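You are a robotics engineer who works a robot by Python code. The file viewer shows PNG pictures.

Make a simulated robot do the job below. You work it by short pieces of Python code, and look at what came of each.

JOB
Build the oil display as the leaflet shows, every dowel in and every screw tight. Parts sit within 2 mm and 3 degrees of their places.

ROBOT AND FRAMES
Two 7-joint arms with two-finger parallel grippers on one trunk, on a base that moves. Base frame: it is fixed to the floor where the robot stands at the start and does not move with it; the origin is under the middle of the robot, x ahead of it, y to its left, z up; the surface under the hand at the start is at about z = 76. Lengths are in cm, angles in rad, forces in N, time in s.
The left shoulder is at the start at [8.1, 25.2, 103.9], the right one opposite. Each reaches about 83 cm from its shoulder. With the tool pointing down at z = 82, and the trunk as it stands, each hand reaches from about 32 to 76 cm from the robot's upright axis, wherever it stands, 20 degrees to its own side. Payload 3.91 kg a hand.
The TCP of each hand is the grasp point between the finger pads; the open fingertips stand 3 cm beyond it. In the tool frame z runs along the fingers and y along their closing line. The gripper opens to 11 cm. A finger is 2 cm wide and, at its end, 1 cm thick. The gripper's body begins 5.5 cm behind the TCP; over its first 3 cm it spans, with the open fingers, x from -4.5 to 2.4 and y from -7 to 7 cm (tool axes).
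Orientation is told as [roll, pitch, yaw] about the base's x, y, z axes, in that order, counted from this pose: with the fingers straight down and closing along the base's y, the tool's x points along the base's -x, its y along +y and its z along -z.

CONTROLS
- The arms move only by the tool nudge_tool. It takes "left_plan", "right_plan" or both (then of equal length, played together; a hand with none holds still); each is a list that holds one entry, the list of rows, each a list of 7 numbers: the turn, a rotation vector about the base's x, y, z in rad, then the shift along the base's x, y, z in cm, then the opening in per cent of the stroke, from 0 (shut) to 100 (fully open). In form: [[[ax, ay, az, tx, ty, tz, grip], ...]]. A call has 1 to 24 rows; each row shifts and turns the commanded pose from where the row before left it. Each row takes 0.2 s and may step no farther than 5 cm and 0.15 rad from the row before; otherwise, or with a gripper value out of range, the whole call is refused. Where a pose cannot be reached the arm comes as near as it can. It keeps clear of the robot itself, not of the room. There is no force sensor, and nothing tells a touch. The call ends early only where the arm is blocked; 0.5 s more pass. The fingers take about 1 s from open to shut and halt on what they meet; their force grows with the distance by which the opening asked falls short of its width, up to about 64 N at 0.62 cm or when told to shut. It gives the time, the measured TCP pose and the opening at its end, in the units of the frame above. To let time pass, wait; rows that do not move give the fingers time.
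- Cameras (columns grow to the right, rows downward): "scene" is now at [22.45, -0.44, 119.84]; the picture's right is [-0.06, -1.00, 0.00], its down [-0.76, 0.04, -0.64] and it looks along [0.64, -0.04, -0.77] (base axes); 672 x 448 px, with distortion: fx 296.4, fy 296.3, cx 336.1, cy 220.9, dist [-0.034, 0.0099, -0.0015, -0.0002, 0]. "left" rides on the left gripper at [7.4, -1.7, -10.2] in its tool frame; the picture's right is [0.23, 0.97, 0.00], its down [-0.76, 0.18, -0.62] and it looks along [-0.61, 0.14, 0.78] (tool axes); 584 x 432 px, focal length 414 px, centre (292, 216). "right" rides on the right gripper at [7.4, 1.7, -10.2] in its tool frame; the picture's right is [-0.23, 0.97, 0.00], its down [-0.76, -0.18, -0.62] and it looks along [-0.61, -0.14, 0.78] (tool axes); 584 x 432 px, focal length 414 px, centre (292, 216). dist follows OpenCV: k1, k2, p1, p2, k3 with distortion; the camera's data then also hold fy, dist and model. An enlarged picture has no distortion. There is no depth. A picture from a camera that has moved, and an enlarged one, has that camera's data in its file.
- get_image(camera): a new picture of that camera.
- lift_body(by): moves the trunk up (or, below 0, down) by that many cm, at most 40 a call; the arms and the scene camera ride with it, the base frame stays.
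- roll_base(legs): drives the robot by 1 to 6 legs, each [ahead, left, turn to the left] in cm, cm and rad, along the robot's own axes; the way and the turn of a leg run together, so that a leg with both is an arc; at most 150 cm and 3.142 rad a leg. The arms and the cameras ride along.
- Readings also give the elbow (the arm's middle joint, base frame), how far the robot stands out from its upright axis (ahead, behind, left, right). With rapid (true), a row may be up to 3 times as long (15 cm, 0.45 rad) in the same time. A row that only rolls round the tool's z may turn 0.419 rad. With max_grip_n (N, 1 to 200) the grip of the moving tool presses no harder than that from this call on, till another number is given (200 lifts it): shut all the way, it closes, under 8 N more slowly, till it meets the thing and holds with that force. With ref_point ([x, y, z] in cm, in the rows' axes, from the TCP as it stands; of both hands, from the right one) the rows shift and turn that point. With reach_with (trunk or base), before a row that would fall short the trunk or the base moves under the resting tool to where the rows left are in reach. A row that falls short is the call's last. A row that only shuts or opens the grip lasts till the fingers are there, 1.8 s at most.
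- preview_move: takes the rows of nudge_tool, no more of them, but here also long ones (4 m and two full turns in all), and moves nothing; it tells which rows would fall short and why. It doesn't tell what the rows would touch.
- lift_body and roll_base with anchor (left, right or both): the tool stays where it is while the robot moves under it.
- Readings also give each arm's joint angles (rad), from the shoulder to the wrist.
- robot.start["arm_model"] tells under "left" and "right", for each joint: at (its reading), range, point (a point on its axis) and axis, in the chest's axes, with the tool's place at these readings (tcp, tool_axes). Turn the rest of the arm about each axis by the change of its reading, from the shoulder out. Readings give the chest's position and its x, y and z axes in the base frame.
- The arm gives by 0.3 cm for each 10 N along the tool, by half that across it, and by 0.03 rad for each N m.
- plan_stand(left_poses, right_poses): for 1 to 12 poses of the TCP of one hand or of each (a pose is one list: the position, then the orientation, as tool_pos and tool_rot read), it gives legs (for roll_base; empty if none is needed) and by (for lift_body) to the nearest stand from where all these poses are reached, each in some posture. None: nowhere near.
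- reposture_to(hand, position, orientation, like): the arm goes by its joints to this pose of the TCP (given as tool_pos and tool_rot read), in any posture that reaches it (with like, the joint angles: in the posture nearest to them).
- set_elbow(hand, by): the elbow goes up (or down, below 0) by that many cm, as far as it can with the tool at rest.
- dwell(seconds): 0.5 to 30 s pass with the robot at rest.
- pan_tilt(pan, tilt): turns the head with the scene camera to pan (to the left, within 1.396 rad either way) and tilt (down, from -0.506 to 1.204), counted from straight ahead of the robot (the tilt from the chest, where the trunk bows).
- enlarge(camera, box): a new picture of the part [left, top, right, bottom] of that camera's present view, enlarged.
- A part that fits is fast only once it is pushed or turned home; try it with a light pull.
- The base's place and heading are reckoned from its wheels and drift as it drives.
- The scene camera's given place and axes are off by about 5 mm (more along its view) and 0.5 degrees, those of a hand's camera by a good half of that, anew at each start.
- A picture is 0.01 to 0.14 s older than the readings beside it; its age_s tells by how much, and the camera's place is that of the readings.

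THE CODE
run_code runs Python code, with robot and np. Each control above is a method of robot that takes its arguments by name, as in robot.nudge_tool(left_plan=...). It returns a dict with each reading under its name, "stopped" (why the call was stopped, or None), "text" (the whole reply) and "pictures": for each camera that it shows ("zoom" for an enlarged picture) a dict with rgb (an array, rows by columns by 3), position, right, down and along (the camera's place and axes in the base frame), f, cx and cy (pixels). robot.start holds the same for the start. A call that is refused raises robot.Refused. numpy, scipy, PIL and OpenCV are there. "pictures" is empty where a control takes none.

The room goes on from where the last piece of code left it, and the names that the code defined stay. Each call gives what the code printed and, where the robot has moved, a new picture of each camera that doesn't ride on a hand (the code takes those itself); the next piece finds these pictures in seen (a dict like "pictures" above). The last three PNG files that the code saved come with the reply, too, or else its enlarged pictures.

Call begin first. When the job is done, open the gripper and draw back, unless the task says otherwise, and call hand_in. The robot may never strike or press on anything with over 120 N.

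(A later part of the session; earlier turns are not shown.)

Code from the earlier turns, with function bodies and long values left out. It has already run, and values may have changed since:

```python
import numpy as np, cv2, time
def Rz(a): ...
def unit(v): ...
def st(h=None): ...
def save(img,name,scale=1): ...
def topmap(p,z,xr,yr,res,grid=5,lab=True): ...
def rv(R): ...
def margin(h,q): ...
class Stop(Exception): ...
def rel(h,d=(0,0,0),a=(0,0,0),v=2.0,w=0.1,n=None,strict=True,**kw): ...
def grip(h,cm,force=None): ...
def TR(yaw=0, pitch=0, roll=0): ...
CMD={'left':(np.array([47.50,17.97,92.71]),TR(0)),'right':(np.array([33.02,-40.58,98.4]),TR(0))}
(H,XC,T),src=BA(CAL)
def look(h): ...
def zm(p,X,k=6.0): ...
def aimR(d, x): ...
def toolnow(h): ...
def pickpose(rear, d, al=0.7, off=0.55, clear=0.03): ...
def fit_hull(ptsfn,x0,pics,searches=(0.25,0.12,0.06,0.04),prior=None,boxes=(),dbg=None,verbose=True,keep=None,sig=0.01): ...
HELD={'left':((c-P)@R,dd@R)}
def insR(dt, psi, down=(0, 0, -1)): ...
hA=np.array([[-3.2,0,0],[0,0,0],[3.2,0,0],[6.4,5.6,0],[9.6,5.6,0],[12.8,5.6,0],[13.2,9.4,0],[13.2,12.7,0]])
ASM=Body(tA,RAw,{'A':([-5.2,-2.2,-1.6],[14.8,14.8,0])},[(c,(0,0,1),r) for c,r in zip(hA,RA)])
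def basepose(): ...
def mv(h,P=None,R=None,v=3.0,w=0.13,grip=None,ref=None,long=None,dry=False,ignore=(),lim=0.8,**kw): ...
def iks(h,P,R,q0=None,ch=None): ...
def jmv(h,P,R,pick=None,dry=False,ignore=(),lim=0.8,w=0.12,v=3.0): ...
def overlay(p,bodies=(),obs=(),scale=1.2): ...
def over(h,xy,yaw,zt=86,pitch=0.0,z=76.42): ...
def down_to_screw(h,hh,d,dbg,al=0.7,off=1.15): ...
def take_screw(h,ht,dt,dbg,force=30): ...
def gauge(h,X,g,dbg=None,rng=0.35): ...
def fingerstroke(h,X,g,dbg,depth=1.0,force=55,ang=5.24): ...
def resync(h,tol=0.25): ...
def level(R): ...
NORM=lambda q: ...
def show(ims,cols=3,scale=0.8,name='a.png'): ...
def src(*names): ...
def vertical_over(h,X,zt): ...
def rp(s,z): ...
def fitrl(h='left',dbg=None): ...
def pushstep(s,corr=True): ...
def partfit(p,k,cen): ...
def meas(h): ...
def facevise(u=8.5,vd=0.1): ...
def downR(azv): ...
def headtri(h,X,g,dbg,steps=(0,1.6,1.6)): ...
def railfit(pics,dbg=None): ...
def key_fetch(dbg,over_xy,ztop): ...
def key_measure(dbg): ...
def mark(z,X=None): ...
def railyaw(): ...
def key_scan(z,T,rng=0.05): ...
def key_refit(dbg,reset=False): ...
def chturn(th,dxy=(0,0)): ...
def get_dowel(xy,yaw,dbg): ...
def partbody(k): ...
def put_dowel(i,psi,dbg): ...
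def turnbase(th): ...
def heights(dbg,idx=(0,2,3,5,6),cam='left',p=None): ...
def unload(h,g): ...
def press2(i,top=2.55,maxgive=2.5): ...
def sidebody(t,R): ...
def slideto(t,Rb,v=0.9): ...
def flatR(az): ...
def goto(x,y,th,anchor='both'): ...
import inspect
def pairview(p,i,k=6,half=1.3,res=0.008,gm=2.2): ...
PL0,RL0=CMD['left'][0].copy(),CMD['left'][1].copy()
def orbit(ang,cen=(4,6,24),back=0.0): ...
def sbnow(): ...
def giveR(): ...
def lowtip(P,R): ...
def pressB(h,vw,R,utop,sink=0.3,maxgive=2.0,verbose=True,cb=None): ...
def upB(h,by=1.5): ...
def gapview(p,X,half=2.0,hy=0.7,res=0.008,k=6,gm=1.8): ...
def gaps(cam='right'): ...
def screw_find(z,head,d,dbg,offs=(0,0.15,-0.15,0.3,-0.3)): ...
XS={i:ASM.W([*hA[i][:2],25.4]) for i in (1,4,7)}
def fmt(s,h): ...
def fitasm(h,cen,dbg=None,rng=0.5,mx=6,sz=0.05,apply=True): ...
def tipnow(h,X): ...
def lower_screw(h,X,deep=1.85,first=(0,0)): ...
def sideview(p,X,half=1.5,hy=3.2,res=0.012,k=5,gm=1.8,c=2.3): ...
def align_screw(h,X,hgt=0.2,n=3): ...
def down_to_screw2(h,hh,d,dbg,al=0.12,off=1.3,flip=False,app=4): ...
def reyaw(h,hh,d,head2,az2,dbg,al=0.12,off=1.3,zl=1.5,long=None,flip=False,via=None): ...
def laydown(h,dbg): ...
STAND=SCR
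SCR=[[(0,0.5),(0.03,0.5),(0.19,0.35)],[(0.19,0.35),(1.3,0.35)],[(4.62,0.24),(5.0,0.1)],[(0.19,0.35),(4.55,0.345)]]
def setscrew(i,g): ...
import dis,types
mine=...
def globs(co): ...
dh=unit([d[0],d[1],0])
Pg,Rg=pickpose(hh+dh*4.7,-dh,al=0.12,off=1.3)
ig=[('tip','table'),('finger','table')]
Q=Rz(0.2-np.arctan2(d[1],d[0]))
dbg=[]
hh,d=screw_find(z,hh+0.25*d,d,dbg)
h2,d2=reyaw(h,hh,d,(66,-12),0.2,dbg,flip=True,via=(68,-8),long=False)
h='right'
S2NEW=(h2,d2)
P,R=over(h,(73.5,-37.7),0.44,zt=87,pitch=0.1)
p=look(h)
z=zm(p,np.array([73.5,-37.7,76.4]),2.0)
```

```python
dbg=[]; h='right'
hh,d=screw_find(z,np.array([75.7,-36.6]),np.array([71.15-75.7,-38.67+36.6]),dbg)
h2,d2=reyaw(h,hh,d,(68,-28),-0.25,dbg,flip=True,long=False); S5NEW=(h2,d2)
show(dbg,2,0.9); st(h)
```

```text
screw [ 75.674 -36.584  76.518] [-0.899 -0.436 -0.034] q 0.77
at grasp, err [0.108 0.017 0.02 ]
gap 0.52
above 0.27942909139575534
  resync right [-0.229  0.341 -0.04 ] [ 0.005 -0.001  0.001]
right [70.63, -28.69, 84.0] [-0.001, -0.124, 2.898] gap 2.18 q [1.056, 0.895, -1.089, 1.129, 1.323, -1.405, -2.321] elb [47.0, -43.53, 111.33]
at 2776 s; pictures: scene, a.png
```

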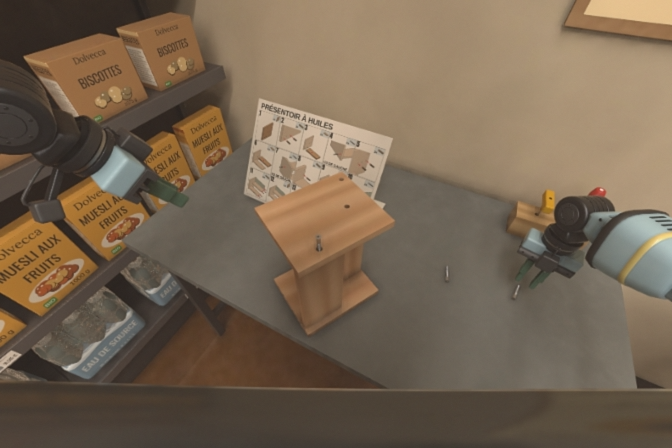

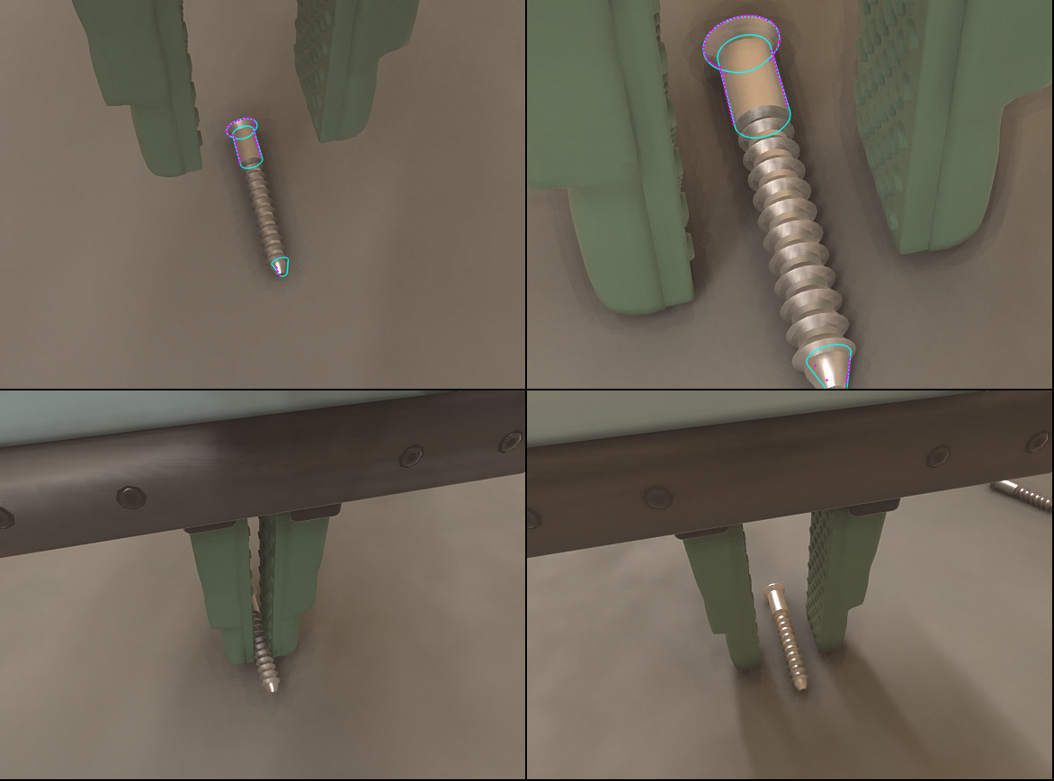

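```python
def get_screw(h,h2,d2,dbg):
    az=np.arctan2(d2[1],d2[0]); P,R=over(h,(h2+2.5*d2)[:2],az,zt=86,pitch=0.25); mv(h,P,R); resync(h)
    p=look(h); z=zm(p,h2+2.5*d2,2.5); hh,d=screw_find(z,h2,d2,dbg)
    if np.linalg.norm(hh-h2)>0.7 or fit_hull.q<0.5: raise Stop('screw not where expected')
    ht,dt=down_to_screw(h,hh,d,dbg); take_screw(h,ht,dt,dbg)
dbg=[]; h='right'
mv(h,CMD[h][0]+[0,0,3])
try: get_screw(h,*S5NEW,dbg)
finally: show(dbg,3,0.9); st(h)
```

```text
screw [ 67.828 -28.097  76.522] [ 0.971 -0.237 -0.034] q 0.82
at grasp, err [ 0.077  0.008 -0.034]
gap 0.54 held (array([1.526, 0.052, 2.025]), array([-0.754,  0.007,  0.656])) expected [1.562 0.03  1.998] [-0.742  0.     0.67 ] q 0.94
right [67.73, -28.18, 81.61] [0.003, -0.696, -0.25] gap 0.54 q [0.579, 0.986, -0.934, 1.724, 0.208, -1.168, 1.569] elb [39.52, -49.35, 106.99]
at 2790 s; pictures: scene, a.png
```

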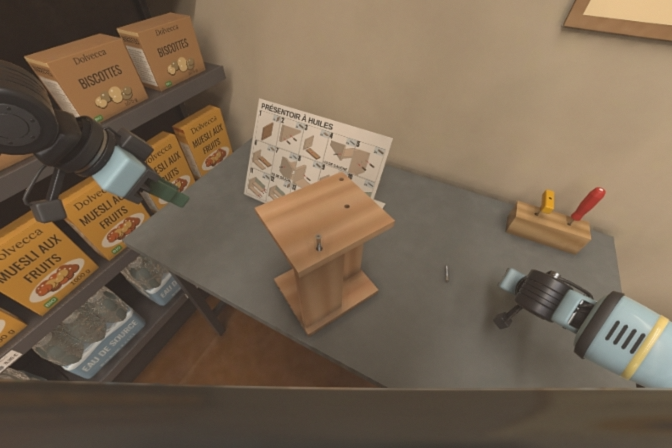

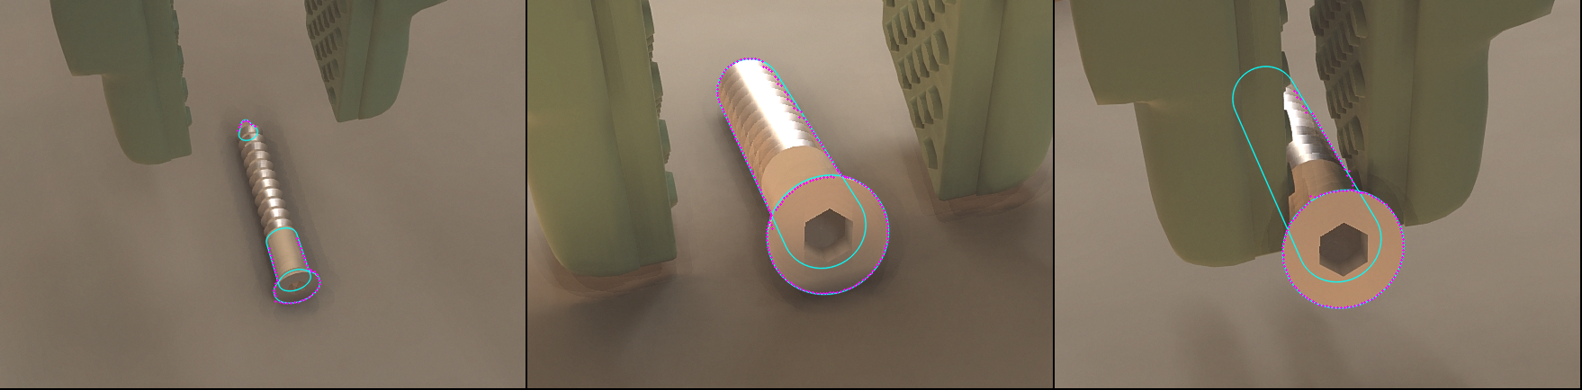

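```python
h='right'
mv(h,[68,-22,98],TR(0.3,0.5)); mv(h,[64,-6,113],TR(0.9,0.3))
ht,dt=HELD[h]; X=XS[7]
for psi in (0.7,1.0):
    R=insR(dt,psi); P=X+[0,0,5+2.5]-R@ht-3.5*np.array([np.cos(psi),np.sin(psi),0]); print(psi,P)
    print(jmv(h,P,R,dry=True,pick=lambda q:NORM(q) and q[6]<-1 and q[0]>1))
PL1=PL0+[0,0,7]+ASM.R@np.array([5,8,0]); print(mv('left',PL1,Rz(-0.1)@RL0,dry=True), (PL1+Rz(-0.1)@RL0@XC['left'][0]-ASM.t)@ASM.R)
```

```text
0.7 [ 57.372  12.651 110.766]
clear [(5.1, 'tip', 'ASM', 22), (6.3, 'body', 'ASM', 26), (6.8, 'finger', 'ASM', 22), (11.6, 'wrist', 'ASM', 26), (15.0, 'tip', 'leaflet', 13)] q [ 1.716  0.444 -1.588  1.921  0.71  -1.281 -1.798]
ok [ 1.478  0.418 -1.318  1.921  0.604 -1.424 -1.987] 27 True
True
1.0 [ 58.712  11.446 110.766]
clear [(5.1, 'tip', 'ASM', 25), (6.8, 'finger', 'ASM', 25), (8.4, 'body', 'ASM', 28), (12.8, 'wrist', 'ASM', 28), (14.7, 'tip', 'leaflet', 16)] q [ 1.609  0.581 -1.456  1.913  0.842 -1.041 -2.235]
ok [ 1.429  0.547 -1.238  1.913  0.794 -1.163 -2.363] 29 True
True
clear [(3.6, 'tip', 'ASM', 7), (5.7, 'finger', 'ASM', 7), (11.1, 'body', 'ASM', 7), (15.2, 'camera', 'ASM', 7), (15.8, 'wrist', 'ASM', 7)] q [ 1.176  0.849 -0.969  1.452  2.255 -1.127 -1.19 ]
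True [-19.165  23.876  27.794]
at 2794 s; pictures: scene
```

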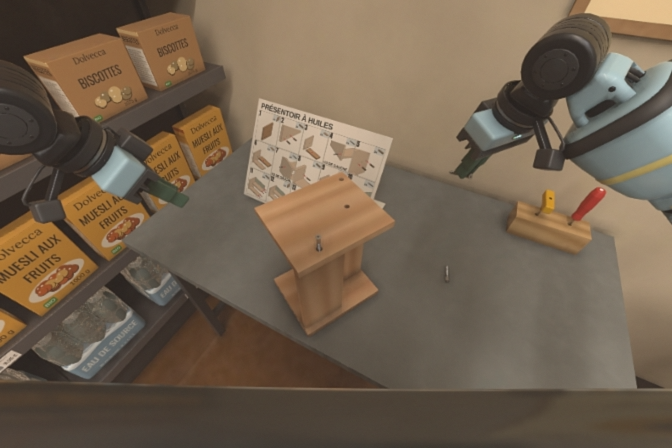

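```python
mv('left',PL1,Rz(-0.1)@RL0); grip('left',9); resync('left')
h='right'; psi=1.0; R=insR(dt,psi); P=X+[0,0,5+2.5]-R@ht-3.5*np.array([np.cos(psi),np.sin(psi),0])
jmv(h,P,R,pick=lambda q:NORM(q) and q[6]<-1 and q[0]>1); resync(h)
rel(h,(0,0,-1.2))
dbg=[]; p=fitasm(h,XS[7],dbg); ASM.R=level(ASM.R); ASM.t=XS[7]-ASM.R@np.array([13.2,12.7,25.4]); print(XS)
show([overlay(p,[ASM])]+dbg,3,0.7)
```

```text
resync left [-0.35  -0.107 -0.008] [-0.002 -0.003  0.004]
jmv right [ 1.43  0.54 -1.24  1.91  0.79 -1.16 -2.37] -> [ 1.6   0.58 -1.44  1.91  0.85 -1.05 -2.25]
  resync right [ 0.23  -0.22   0.179] [-0.002 -0.    -0.007]
fitbody segs 3 holes 1 med 0.0009 inl 1.00 x [ 0.     0.    -0.001 -0.036  0.05  -0.013] sd [0.01  0.021 0.041]
{1: array([ 44.091,  12.637, 103.06 ]), 4: array([ 55.202,  12.374, 103.059]), 7: array([ 61.99 ,  16.533, 103.058])}
at 2804 s; pictures: scene, a.png
```

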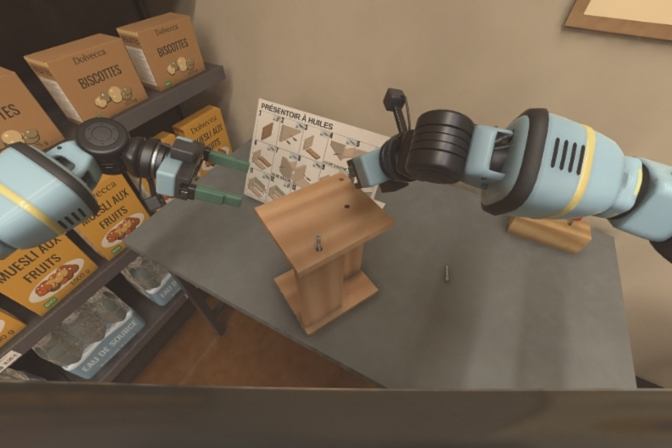

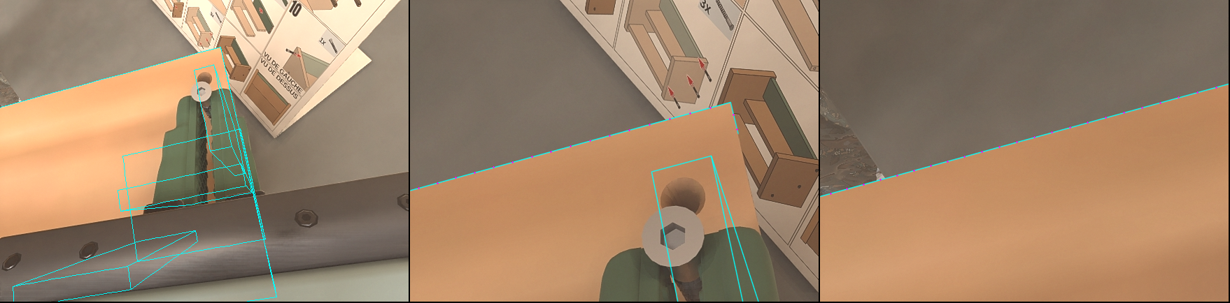

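```python
h='right'; X=XS[7]
rel(h,3.5*np.array([np.cos(psi),np.sin(psi),0])+[0,0,-0.5]); align_screw(h,X,0.25); print(tipnow(h,X))
pl=look('left'); ps=look('scene')
a=sideview(pl,X,k=5); b=sideview(ps,X,k=6); save(np.hstack([a,b]),'a.png',1.6)
```

```text
e [-0.235  0.237 -0.755] a [ 0.001 -0.003  0.   ]
  e [-0.     0.001 -0.021] a [ 0.002 -0.001  0.   ]
(array([ 0.   , -0.001,  0.271]), array([-0.042,  0.054,  0.023]))
at 2806 s; pictures: scene, a.png
```

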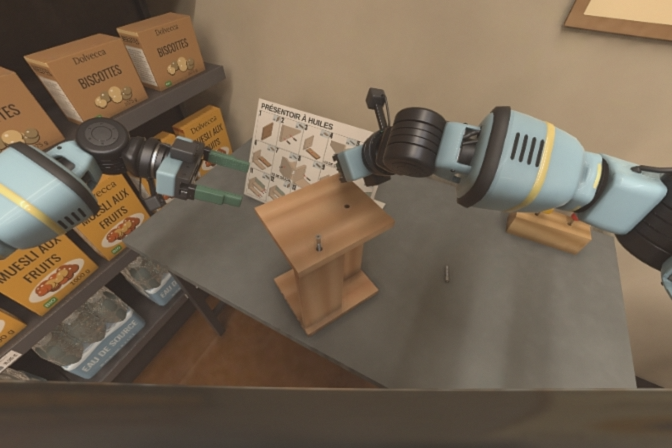

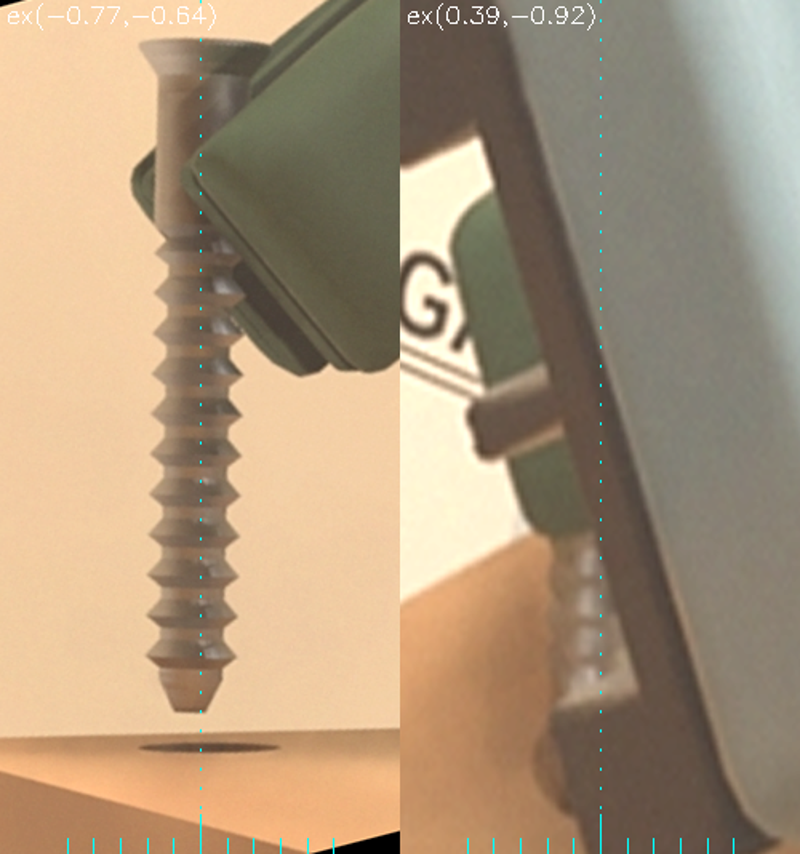

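```python
def fixheld(h,dtip,dlean):
    P,R=toolnow(h); ht,dt=HELD[h]; tip=P+R@(ht+5*dt)+np.r_[dtip,0]; dw=unit(R@dt+np.r_[dlean,0]); HELD[h]=((tip-5*dw-P)@R,dw@R); print(HELD[h])
u_=np.array([np.cos(psi),np.sin(psi)]); fixheld(h,0.145*u_,0.023*u_)
align_screw(h,X,0.2); print(tipnow(h,X))
a=sideview(look('left'),X,k=5)
e,g=lower_screw(h,X)
b=sideview(look('left'),X,k=5); save(np.hstack([a,b]),'a.png',1.3)
```

```text
(array([1.545, 0.051, 2.048]), array([-0.739,  0.007,  0.674]))
  e [-0.078 -0.121 -0.071] a [-0.017  0.011  0.   ]
  e [ 0.069 -0.058  0.045] a [-0.003 -0.002 -0.   ]
  e [ 0.063 -0.021  0.022] a [-0.002 -0.001 -0.   ]
(array([ 0.016, -0.063,  0.226]), array([-0.097,  0.024,  0.003]))
start [ 0.016 -0.063  0.226] [-0.097  0.024  0.003]
  tip [ 0.05   0.019 -0.16 ] give [0.042 0.05  0.014]
  tip [ 0.044 -0.015 -0.721] give [ 0.038  0.014 -0.147]
  tip [-0.004 -0.124 -0.939] give [-0.006 -0.101  0.033]
  tip [ 0.075 -0.031 -1.335] give [ 0.08  -0.016  0.036]
  tip [ 0.045 -0.034 -1.832] give [ 0.045 -0.008 -0.058]
at 2811 s; pictures: scene, a.png
```

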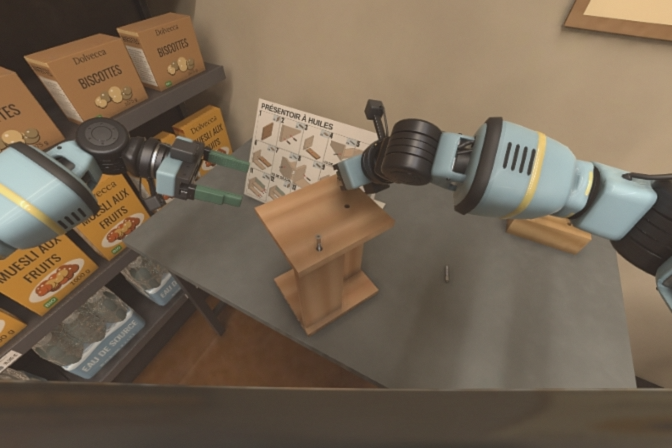

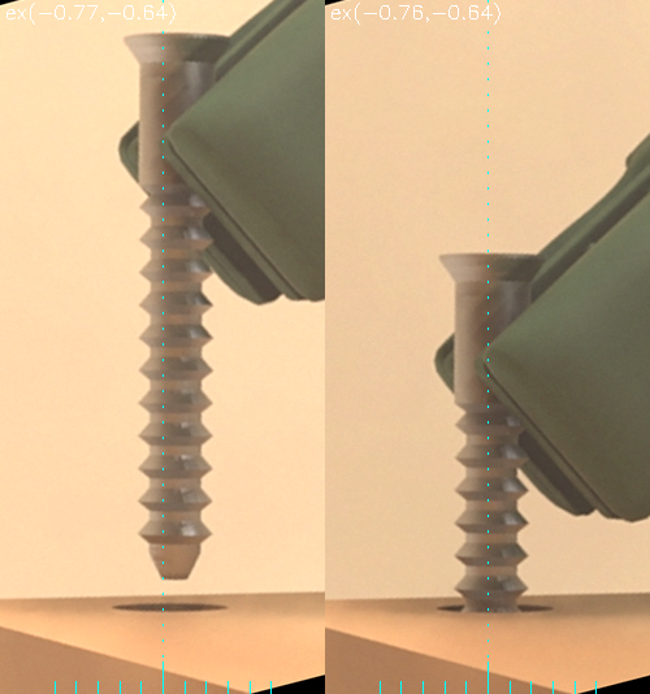

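```python
def leave_screw(h,i):
    X=XS[i]; e0,off=tipnow(h,X)
    for k in range(3):
        rel(h,(0,0,-0.2),v=0.2); e,g=tipnow(h,X); print(e,g-off)
        if (g-off)[2]>0.22: break
    rel(h,(0,0,max(0,(g-off)[2]-0.05)))
    grip(h,2.4); zt=CMD[h][1][:,2].copy(); zh=unit([zt[0],zt[1],0]); rel(h,-zh*2.5+[0,0,0.5],v=1); rel(h,-zh*2+[0,0,5]); resync(h); setscrew(i,3.15)
h='right'; leave_screw(h,7)
a=sideview(look('left'),X,k=5); save(a,'b.png',1.0)
jmv(h,[64,-10,112],TR(0.5,0.3),pick=lambda q:NORM(q) and abs(q[6])<1.6 and q[0]<2); resync(h)
mv(h,[66,-14,97],TR(0.2,0.25))
dbg=[]
try: get_screw(h,*S2NEW,dbg)
finally: show(dbg,3,0.9); st(h)
```

```text
[ 0.072  0.006 -1.854] [0.014 0.03  0.171]
[ 0.002  0.009 -1.87 ] [-0.053  0.031  0.355]
  resync right [-0.085 -0.218 -0.105] [ 0.002  0.006 -0.001]
jmv right [ 1.66  0.9  -1.31  1.87  1.35 -1.58  0.87] -> [ 1.4   0.8  -0.93  1.87  1.2  -1.8   0.8 ]
  resync right [0.135 0.128 0.346] [-0.002  0.002  0.004]
  resync right [-0.179  0.099 -0.166] [ 0.002 -0.002  0.004]
screw [ 65.942 -12.113  76.521] [ 0.98   0.194 -0.034] q 0.85
at grasp, err [ 0.022  0.13  -0.035]
gap 0.56 held (array([1.541, 0.01 , 1.981]), array([-0.752,  0.032,  0.658])) expected [1.584 0.03  1.983] [-0.742 -0.     0.67 ] q 0.98
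right [66.1, -12.36, 81.62] [0.004, -0.698, 0.193] gap 0.56 q [0.801, 0.789, -1.18, 1.696, 0.202, -1.077, 1.344] elb [43.25, -42.38, 105.27]
at 2833 s; pictures: scene, b.png, a.png
```

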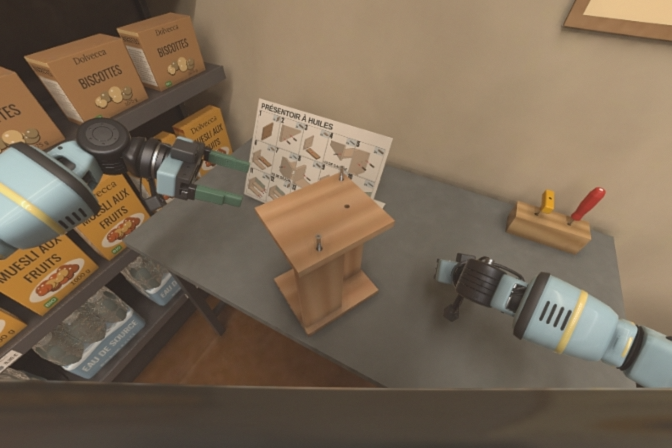

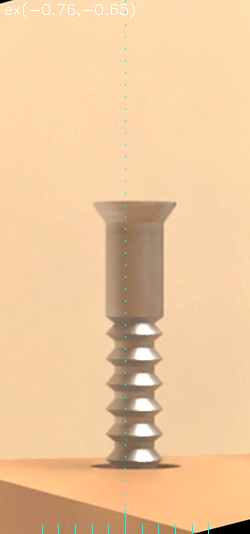

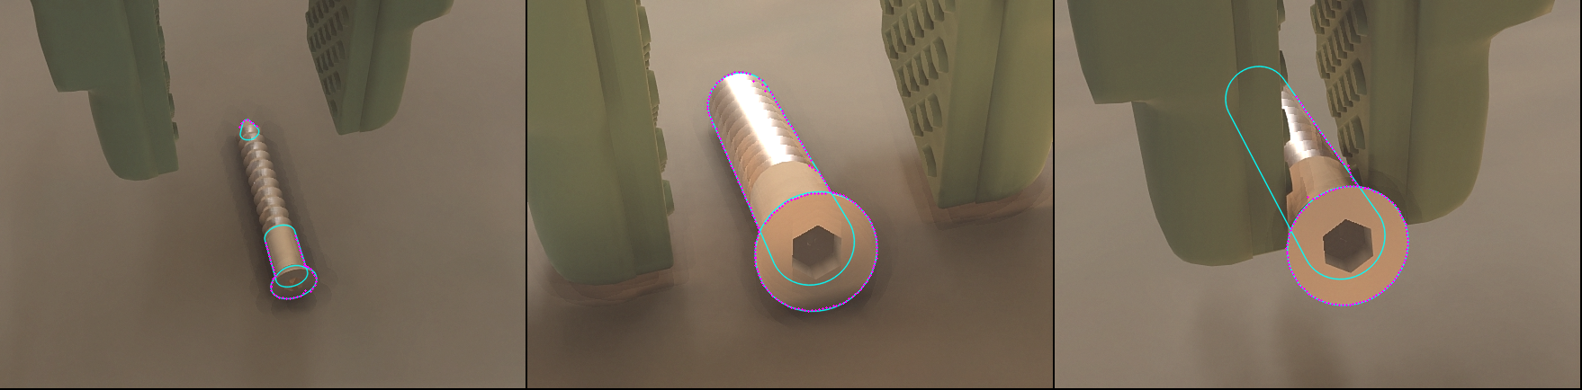

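```python
h='right'
HELD[h]=(np.array([1.555,0.02,2.0]),unit(np.array([-0.74,0.01,0.673])))
mv(h,[66,-14,98],TR(0.4,0.5)); mv(h,[62,-6,114],TR(0.9,0.3))
ht,dt=HELD[h]; X=XS[4]; psi=1.15; u_=np.array([np.cos(psi),np.sin(psi),0])
R=insR(dt,psi); P=X+[0,0,5+2.5]-R@ht-3.5*u_
jmv(h,P,R,pick=lambda q:NORM(q) and q[6]<-1 and q[0]>1); resync(h)
rel(h,(0,0,-1.2))
dbg=[]; p=fitasm(h,XS[4],dbg); ASM.R=level(ASM.R); ASM.t=XS[4]-ASM.R@np.array([9.6,5.6,25.4]); print(XS); X=XS[4]
show([overlay(p,[ASM])]+dbg,3,0.7,name='b.png')
rel(h,3.5*u_+[0,0,-0.5]); align_screw(h,X,0.25); print(tipnow(h,X))
pl=look('left'); ps=look('scene')
a=sideview(pl,X,k=5); b=sideview(ps,X,k=6); save(np.hstack([a,b]),'a.png',1.6)
```

```text
jmv right [ 1.41  0.69 -1.25  2.16  0.88 -1.15 -2.39] -> [ 1.6   0.73 -1.45  2.16  0.9  -1.02 -2.29]
fitbody segs 6 holes 1 med 0.0012 inl 1.00 x [ 0.     0.     0.001 -0.021  0.014  0.03 ] sd [0.005 0.007 0.011]
{1: array([ 44.07 ,  12.642, 103.093]), 4: array([ 55.181,  12.388, 103.088]), 7: array([ 61.965,  16.552, 103.087])}
  e [-0.153 -0.064 -0.451] a [-0.006 -0.002 -0.   ]
  e [0.009 0.001 0.073] a [0.001 0.003 0.   ]
(array([-0.009, -0.001,  0.177]), array([ 0.112,  0.048, -0.157]))
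at 2845 s; pictures: scene, b.png, a.png
```

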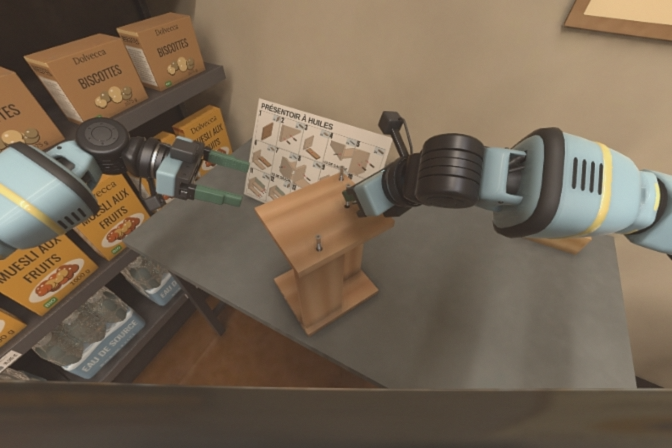

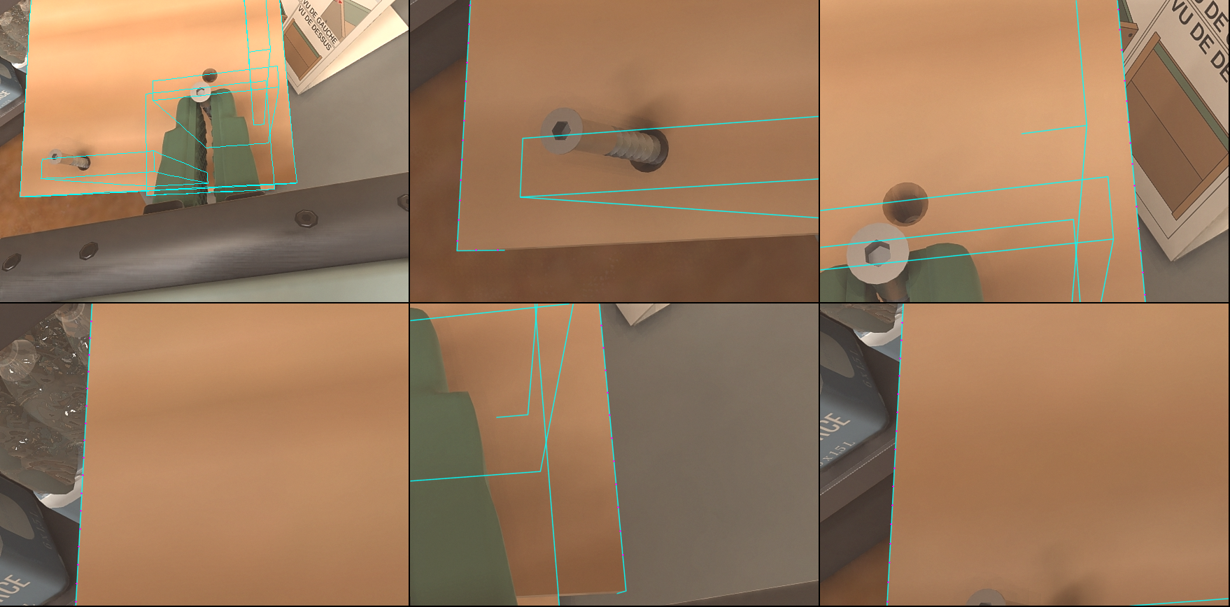

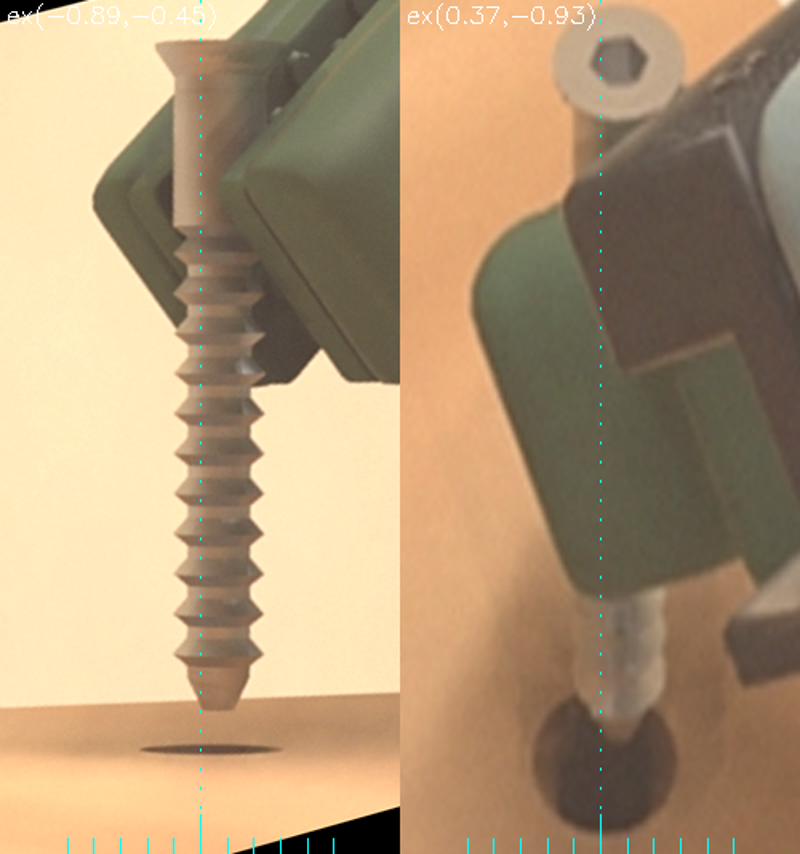

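```python
h='right'
fixheld(h,np.array([0,-0.11]),np.zeros(2)); align_screw(h,X,0.2); print(tipnow(h,X))
e,g=lower_screw(h,X)
if e[2]<-1.7: leave_screw(h,4)
pl=look('left'); save(np.hstack([sideview(pl,XS[i],k=4) for i in (7,4,1)]),'a.png',1.0)
```

```text
(array([1.488, 0.066, 1.926]), array([-0.74 ,  0.01 ,  0.673]))
  e [0.009 0.111 0.023] a [0.001 0.003 0.   ]
  e [-0.034  0.121 -0.095] a [0.002 0.002 0.   ]
  e [ 0.081 -0.017 -0.023] a [0.002 0.003 0.   ]
(array([0.042, 0.033, 0.267]), array([ 0.13 ,  0.023, -0.017]))
start [0.042 0.033 0.267] [ 0.13   0.023 -0.017]
  tip [ 0.015  0.016 -0.083] give [-0.03  -0.019  0.049]
  tip [-0.056 -0.006 -0.602] give [-0.101 -0.042 -0.071]
  tip [ 0.026 -0.001 -0.911] give [-0.013 -0.03   0.024]
  tip [ 0.022  0.095 -1.344] give [-0.035  0.063 -0.013]
  tip [ 0.033  0.093 -1.697] give [-0.016  0.057  0.034]
  tip [ 0.018  0.05  -1.952] give [-0.02   0.013 -0.047]
[-0.009  0.047 -2.024] [-0.04  -0.004  0.125]
[-0.015  0.051 -2.001] [-0.056 -0.023  0.336]
at 2855 s; pictures: scene, a.png
```

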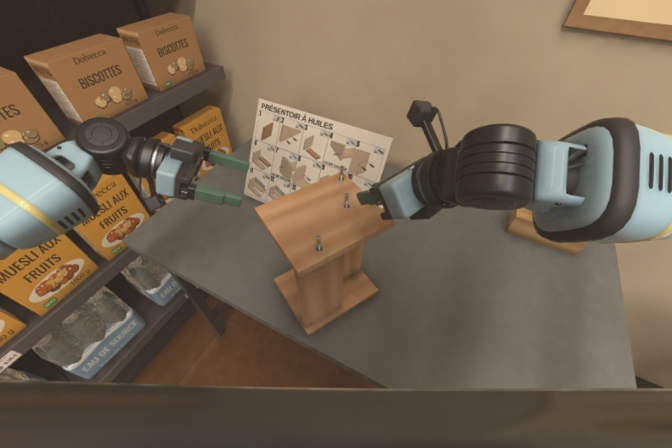

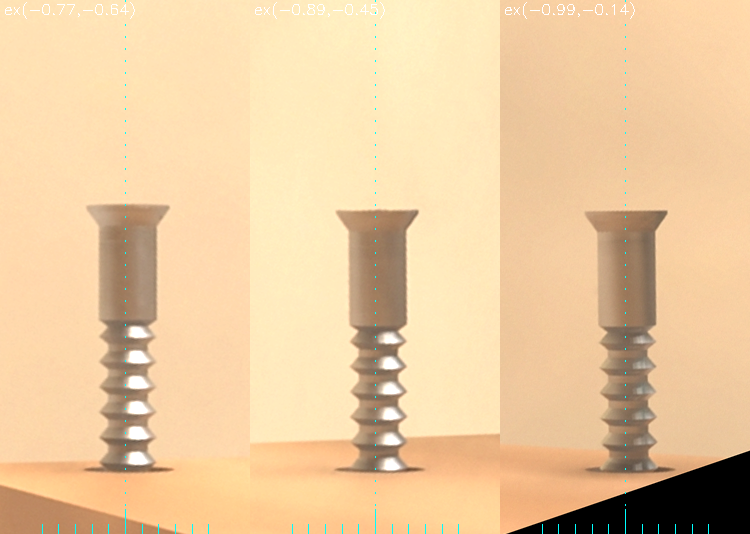

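```python
jmv('right',[60,-2,114],TR(1.2,0.1),pick=lambda q:NORM(q) and abs(q[6])<1.6 and q[0]<2.2); resync('right')
h='left'
mv(h,[38,34,108],RL0)
Rv=aimR(ASM.R[:,0],[0,0,1]); Pv=ASM.W([-4.8+2.1-11,0,8.5]); print(Pv,Rv)
b=basepose()
for th in (1.0,0.85,0.7):
    ch=chturn(th,(12.5-b[0],-16.7-b[1]))
    print(th,[(q.round(1).tolist(),round(float(margin(h,q).min()),2)) for q in iks(h,Pv,Rv,ch=ch)])
    print(th,[(q.round(1).tolist(),round(float(margin(h,q).min()),2)) for q in iks(h,Pv+11*ASM.R[:,0],Rv,ch=ch)])
st(); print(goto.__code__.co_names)
```

```text
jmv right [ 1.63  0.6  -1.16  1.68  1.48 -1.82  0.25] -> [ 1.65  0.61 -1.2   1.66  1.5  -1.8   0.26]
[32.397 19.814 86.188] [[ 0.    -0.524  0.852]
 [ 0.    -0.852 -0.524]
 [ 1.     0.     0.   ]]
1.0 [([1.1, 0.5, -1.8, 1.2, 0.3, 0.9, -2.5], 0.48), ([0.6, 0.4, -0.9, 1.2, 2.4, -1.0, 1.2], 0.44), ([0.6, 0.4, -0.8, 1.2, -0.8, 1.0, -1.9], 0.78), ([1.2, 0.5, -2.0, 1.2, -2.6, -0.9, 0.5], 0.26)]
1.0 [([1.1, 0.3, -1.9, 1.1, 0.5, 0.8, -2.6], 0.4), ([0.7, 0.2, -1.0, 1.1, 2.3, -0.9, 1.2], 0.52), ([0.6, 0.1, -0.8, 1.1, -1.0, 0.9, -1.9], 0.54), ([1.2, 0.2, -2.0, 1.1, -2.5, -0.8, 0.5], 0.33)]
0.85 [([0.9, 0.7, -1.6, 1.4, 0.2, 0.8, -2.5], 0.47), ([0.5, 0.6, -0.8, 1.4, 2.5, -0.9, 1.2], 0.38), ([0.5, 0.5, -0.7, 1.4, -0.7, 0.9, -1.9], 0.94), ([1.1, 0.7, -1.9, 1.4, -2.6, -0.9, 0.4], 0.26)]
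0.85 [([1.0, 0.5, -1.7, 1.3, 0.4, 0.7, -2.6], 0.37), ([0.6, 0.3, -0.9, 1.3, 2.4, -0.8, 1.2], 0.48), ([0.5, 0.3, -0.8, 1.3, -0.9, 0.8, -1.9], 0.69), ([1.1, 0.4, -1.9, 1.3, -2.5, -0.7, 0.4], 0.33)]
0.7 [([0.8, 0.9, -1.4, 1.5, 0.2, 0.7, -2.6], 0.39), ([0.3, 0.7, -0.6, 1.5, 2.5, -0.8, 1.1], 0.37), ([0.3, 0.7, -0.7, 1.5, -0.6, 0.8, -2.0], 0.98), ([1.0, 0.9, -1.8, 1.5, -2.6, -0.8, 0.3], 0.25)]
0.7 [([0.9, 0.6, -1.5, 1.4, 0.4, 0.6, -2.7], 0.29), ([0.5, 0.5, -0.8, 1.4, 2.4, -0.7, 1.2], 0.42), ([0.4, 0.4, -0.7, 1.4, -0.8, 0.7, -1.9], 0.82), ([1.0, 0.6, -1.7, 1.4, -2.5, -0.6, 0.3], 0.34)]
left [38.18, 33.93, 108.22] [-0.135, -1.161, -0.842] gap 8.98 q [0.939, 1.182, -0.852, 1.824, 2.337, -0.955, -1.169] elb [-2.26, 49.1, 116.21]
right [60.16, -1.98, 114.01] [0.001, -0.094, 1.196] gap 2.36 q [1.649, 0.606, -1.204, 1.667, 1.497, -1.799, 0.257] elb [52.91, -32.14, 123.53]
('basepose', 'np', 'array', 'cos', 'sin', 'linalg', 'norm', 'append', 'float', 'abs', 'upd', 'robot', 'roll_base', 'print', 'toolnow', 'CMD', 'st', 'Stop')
at 2863 s; pictures: scene
```

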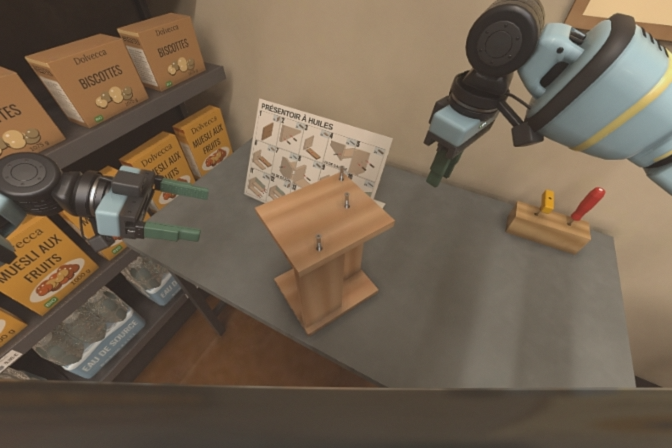

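```python
h='left'; grip(h,5)
mv(h,[31,30,102],RL0)
jmv(h,Pv+[-1.5,2,6],Rv,pick=lambda q:NORM(q) and q[6]>0.3 and q[4]>1); resync(h)
goto(12.5,-16.7,0.95); print(basepose())
```

```text
jmv left [-0.18  0.73 -0.34  2.03  2.45 -0.46  1.16] -> [-0.17  0.73 -0.35  2.01  2.48 -0.46  1.14]
  resync left [ 0.29   0.106 -0.214] [-0.002 -0.002  0.002]
stopped None
[ 12.61  -16.88    0.954]
left [31.13, 21.91, 91.99] [-2.688, 1.568, -0.092] gap 4.97 q [0.557, 0.538, -0.744, 1.464, 2.325, -0.949, 1.401] elb [-12.39, 18.58, 98.25]
right [60.06, -1.85, 113.98] [0.001, -0.101, 1.205] gap 2.36 q [1.58, 1.086, -1.114, 2.075, 1.587, -1.801, 0.717] elb [66.95, -32.2, 123.31]
[ 12.61  -16.88    0.954]
at 2882 s; pictures: scene
```

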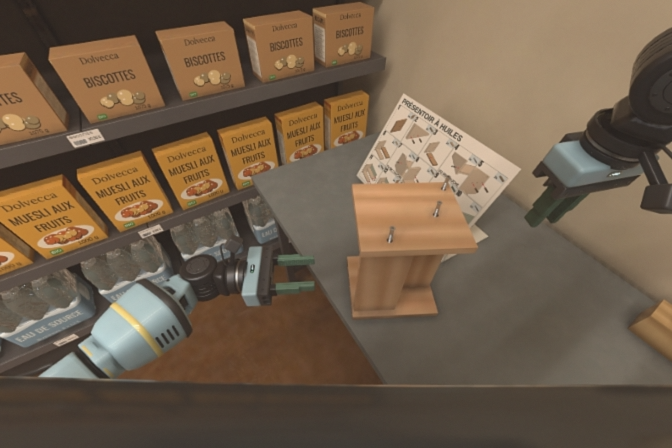

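```python
h='right'; resync(h)
mv(h,[53,9,116],TR(1.1,0.0)); resync(h)
t0,R0_=ASM.t.copy(),ASM.R.copy()
dbg=[]; p=fitasm(h,XS[4],dbg,rng=0.8); ASM.R=level(ASM.R); ASM.t=XS[4]-ASM.R@np.array([9.6,5.6,25.4]); print(XS, ASM.t-t0, rv(ASM.R@R0_.T))
pl=look('left')
show([overlay(p,[ASM]),overlay(pl,[ASM])]+dbg[:4],3,0.8)
```

```text
fitbody segs 6 holes 0 med 0.0014 inl 1.00 x [-0.     0.001 -0.008  0.212 -0.415 -0.058] sd [0.005 0.008 0.009]
{1: array([ 44.284,  12.311, 103.039]), 4: array([ 55.393,  11.972, 103.03 ]), 7: array([ 62.209,  16.085, 103.023])} [ 0.215 -0.331 -0.058] [ 0.     0.    -0.008]
at 2884 s; pictures: scene, a.png
```

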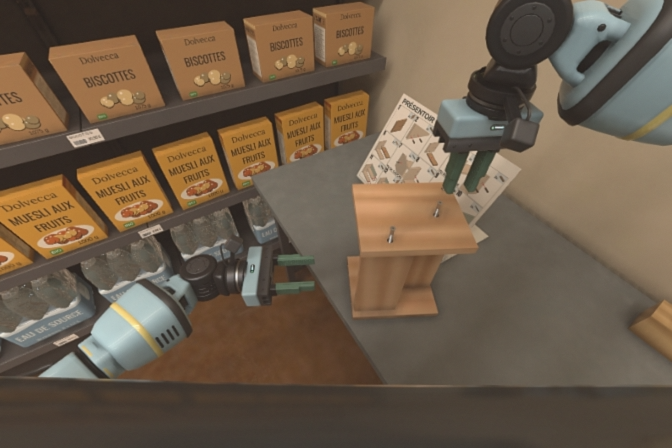

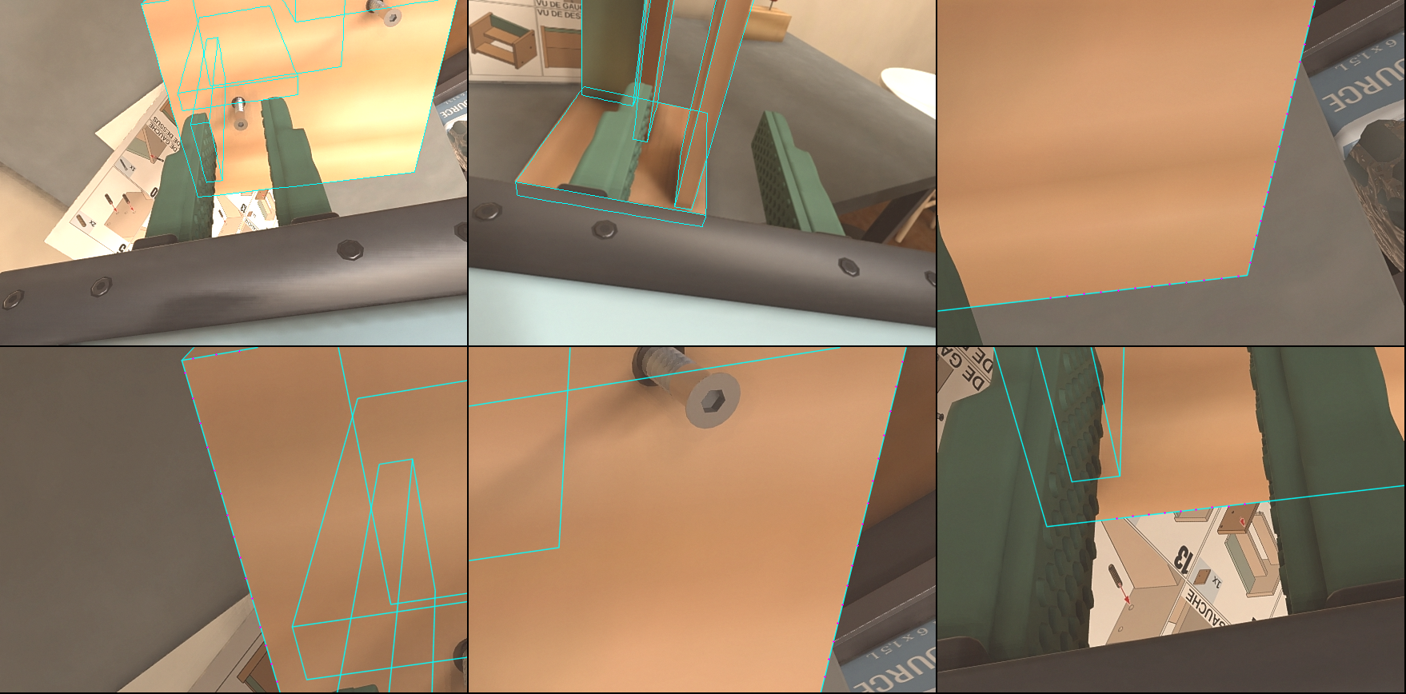

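```python
dbg=[]
facevise(); st('left')
show(dbg,2,0.8)
src('key_measure','key_take','stroke','keyin','keyout','keyturn','rollback','creep','hleft','twist')
```

```text
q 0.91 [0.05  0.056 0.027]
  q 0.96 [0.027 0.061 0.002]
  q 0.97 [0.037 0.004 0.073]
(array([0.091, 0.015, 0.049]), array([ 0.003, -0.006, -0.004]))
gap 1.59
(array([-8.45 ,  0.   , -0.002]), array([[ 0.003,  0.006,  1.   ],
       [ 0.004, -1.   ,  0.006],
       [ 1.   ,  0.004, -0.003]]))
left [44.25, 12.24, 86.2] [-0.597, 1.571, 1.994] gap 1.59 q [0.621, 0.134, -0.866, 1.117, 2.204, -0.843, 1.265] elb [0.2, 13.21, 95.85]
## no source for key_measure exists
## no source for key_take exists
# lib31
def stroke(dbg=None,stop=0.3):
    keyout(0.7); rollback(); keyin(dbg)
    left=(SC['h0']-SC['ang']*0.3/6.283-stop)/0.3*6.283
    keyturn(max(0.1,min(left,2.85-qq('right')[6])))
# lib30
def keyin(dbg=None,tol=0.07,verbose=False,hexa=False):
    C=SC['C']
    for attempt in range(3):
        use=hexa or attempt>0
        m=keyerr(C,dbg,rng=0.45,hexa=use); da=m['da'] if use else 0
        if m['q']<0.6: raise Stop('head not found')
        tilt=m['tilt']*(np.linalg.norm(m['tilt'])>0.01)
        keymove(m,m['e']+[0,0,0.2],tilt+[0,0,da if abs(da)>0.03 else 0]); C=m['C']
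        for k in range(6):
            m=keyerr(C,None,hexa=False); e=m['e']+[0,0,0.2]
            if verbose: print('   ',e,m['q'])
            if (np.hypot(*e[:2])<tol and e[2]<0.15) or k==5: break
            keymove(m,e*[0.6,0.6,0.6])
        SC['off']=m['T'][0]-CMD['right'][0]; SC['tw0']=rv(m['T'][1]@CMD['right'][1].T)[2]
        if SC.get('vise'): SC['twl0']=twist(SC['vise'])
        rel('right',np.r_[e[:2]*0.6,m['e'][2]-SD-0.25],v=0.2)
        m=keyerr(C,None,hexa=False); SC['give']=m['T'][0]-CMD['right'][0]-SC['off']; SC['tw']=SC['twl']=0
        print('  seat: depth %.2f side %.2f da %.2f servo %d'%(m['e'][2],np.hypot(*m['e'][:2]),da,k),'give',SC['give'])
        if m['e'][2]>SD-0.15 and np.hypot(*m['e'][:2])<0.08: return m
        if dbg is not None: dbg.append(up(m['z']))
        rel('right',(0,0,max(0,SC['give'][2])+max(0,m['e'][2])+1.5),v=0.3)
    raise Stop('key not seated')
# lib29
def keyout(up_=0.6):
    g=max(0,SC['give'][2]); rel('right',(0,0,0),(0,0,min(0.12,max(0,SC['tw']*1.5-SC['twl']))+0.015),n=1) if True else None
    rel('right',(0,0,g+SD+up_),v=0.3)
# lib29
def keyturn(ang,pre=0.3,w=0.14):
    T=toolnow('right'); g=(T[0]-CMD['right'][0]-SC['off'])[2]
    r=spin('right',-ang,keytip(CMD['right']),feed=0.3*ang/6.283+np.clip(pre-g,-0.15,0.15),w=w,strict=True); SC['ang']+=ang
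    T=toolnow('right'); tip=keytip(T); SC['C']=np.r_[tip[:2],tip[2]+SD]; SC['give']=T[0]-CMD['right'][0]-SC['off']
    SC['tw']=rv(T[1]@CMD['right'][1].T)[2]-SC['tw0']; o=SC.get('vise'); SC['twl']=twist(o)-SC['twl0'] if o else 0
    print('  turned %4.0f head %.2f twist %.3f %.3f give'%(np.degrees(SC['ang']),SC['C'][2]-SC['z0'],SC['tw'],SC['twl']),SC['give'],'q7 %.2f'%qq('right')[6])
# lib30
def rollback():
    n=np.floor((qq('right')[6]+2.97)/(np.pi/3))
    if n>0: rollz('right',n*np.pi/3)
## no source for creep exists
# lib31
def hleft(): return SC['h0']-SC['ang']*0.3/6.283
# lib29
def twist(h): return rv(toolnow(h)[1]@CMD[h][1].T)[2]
at 2891 s; pictures: scene, a.png
```

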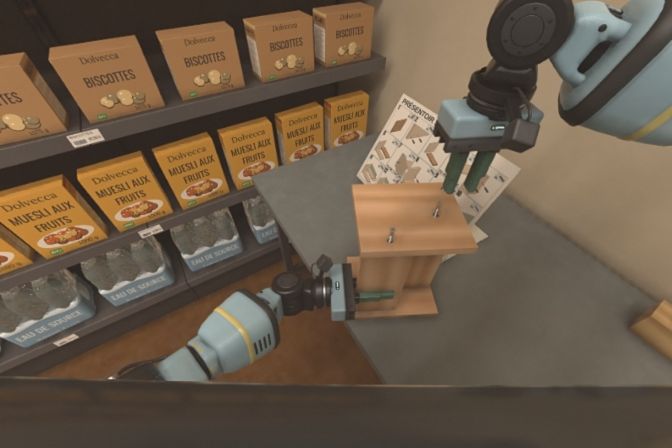

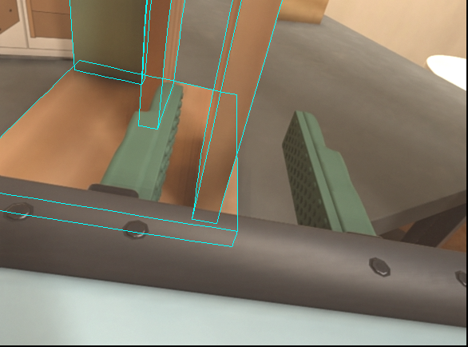

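```python
h='right'; dbg=[]
p=fitasm(h,XS[4],None,rng=0.3); ASM.R=level(ASM.R); ASM.t=XS[4]-ASM.R@np.array([9.6,5.6,25.4])
def start_screw(i,dbg):
    X=XS[i]; vertical_over(h,X,X[2]+8.2)
    fingerstroke(h,X,3.12,dbg)
    p,X2,C,a=gauge(h,X,3.0,dbg); HS[i]=(X2,C); print('after',C-X2,X2-X)
    rel(h,(0,0,4.5),v=1.5); resync(h)
print('HS' in globals()); HS={}
try: start_screw(4,dbg)
finally: show(dbg,2,0.9); st(h)
```

```text
fitbody segs 5 holes 0 med 0.0010 inl 1.00 x [ 0.     0.     0.004 -0.055  0.001  0.005] sd [0.008 0.013 0.011]
False
   head [-0.013  0.005  2.859] hex 16 deg q 0.42 1.10
   head [-0.021  0.007  2.894] hex 46 deg q 0.37 1.10
   head [-0.021  0.008  2.918] hex 53 deg q 0.45 1.12
stroke from 2.92: gap 0.85 give [ 0.031 -0.02   0.024]
   head [ 0.004 -0.006  3.085] hex 14 deg q 1.00 1.23
after [ 0.004 -0.006  3.085] [ 0.026 -0.113  0.   ]
right [55.44, 11.8, 112.35] [-0.001, -0.001, -0.647] gap 2.44 q [1.702, 0.63, -1.321, 1.658, 1.555, -1.799, 2.623] elb [64.35, -16.99, 124.61]
at 2909 s; pictures: scene, a.png
```

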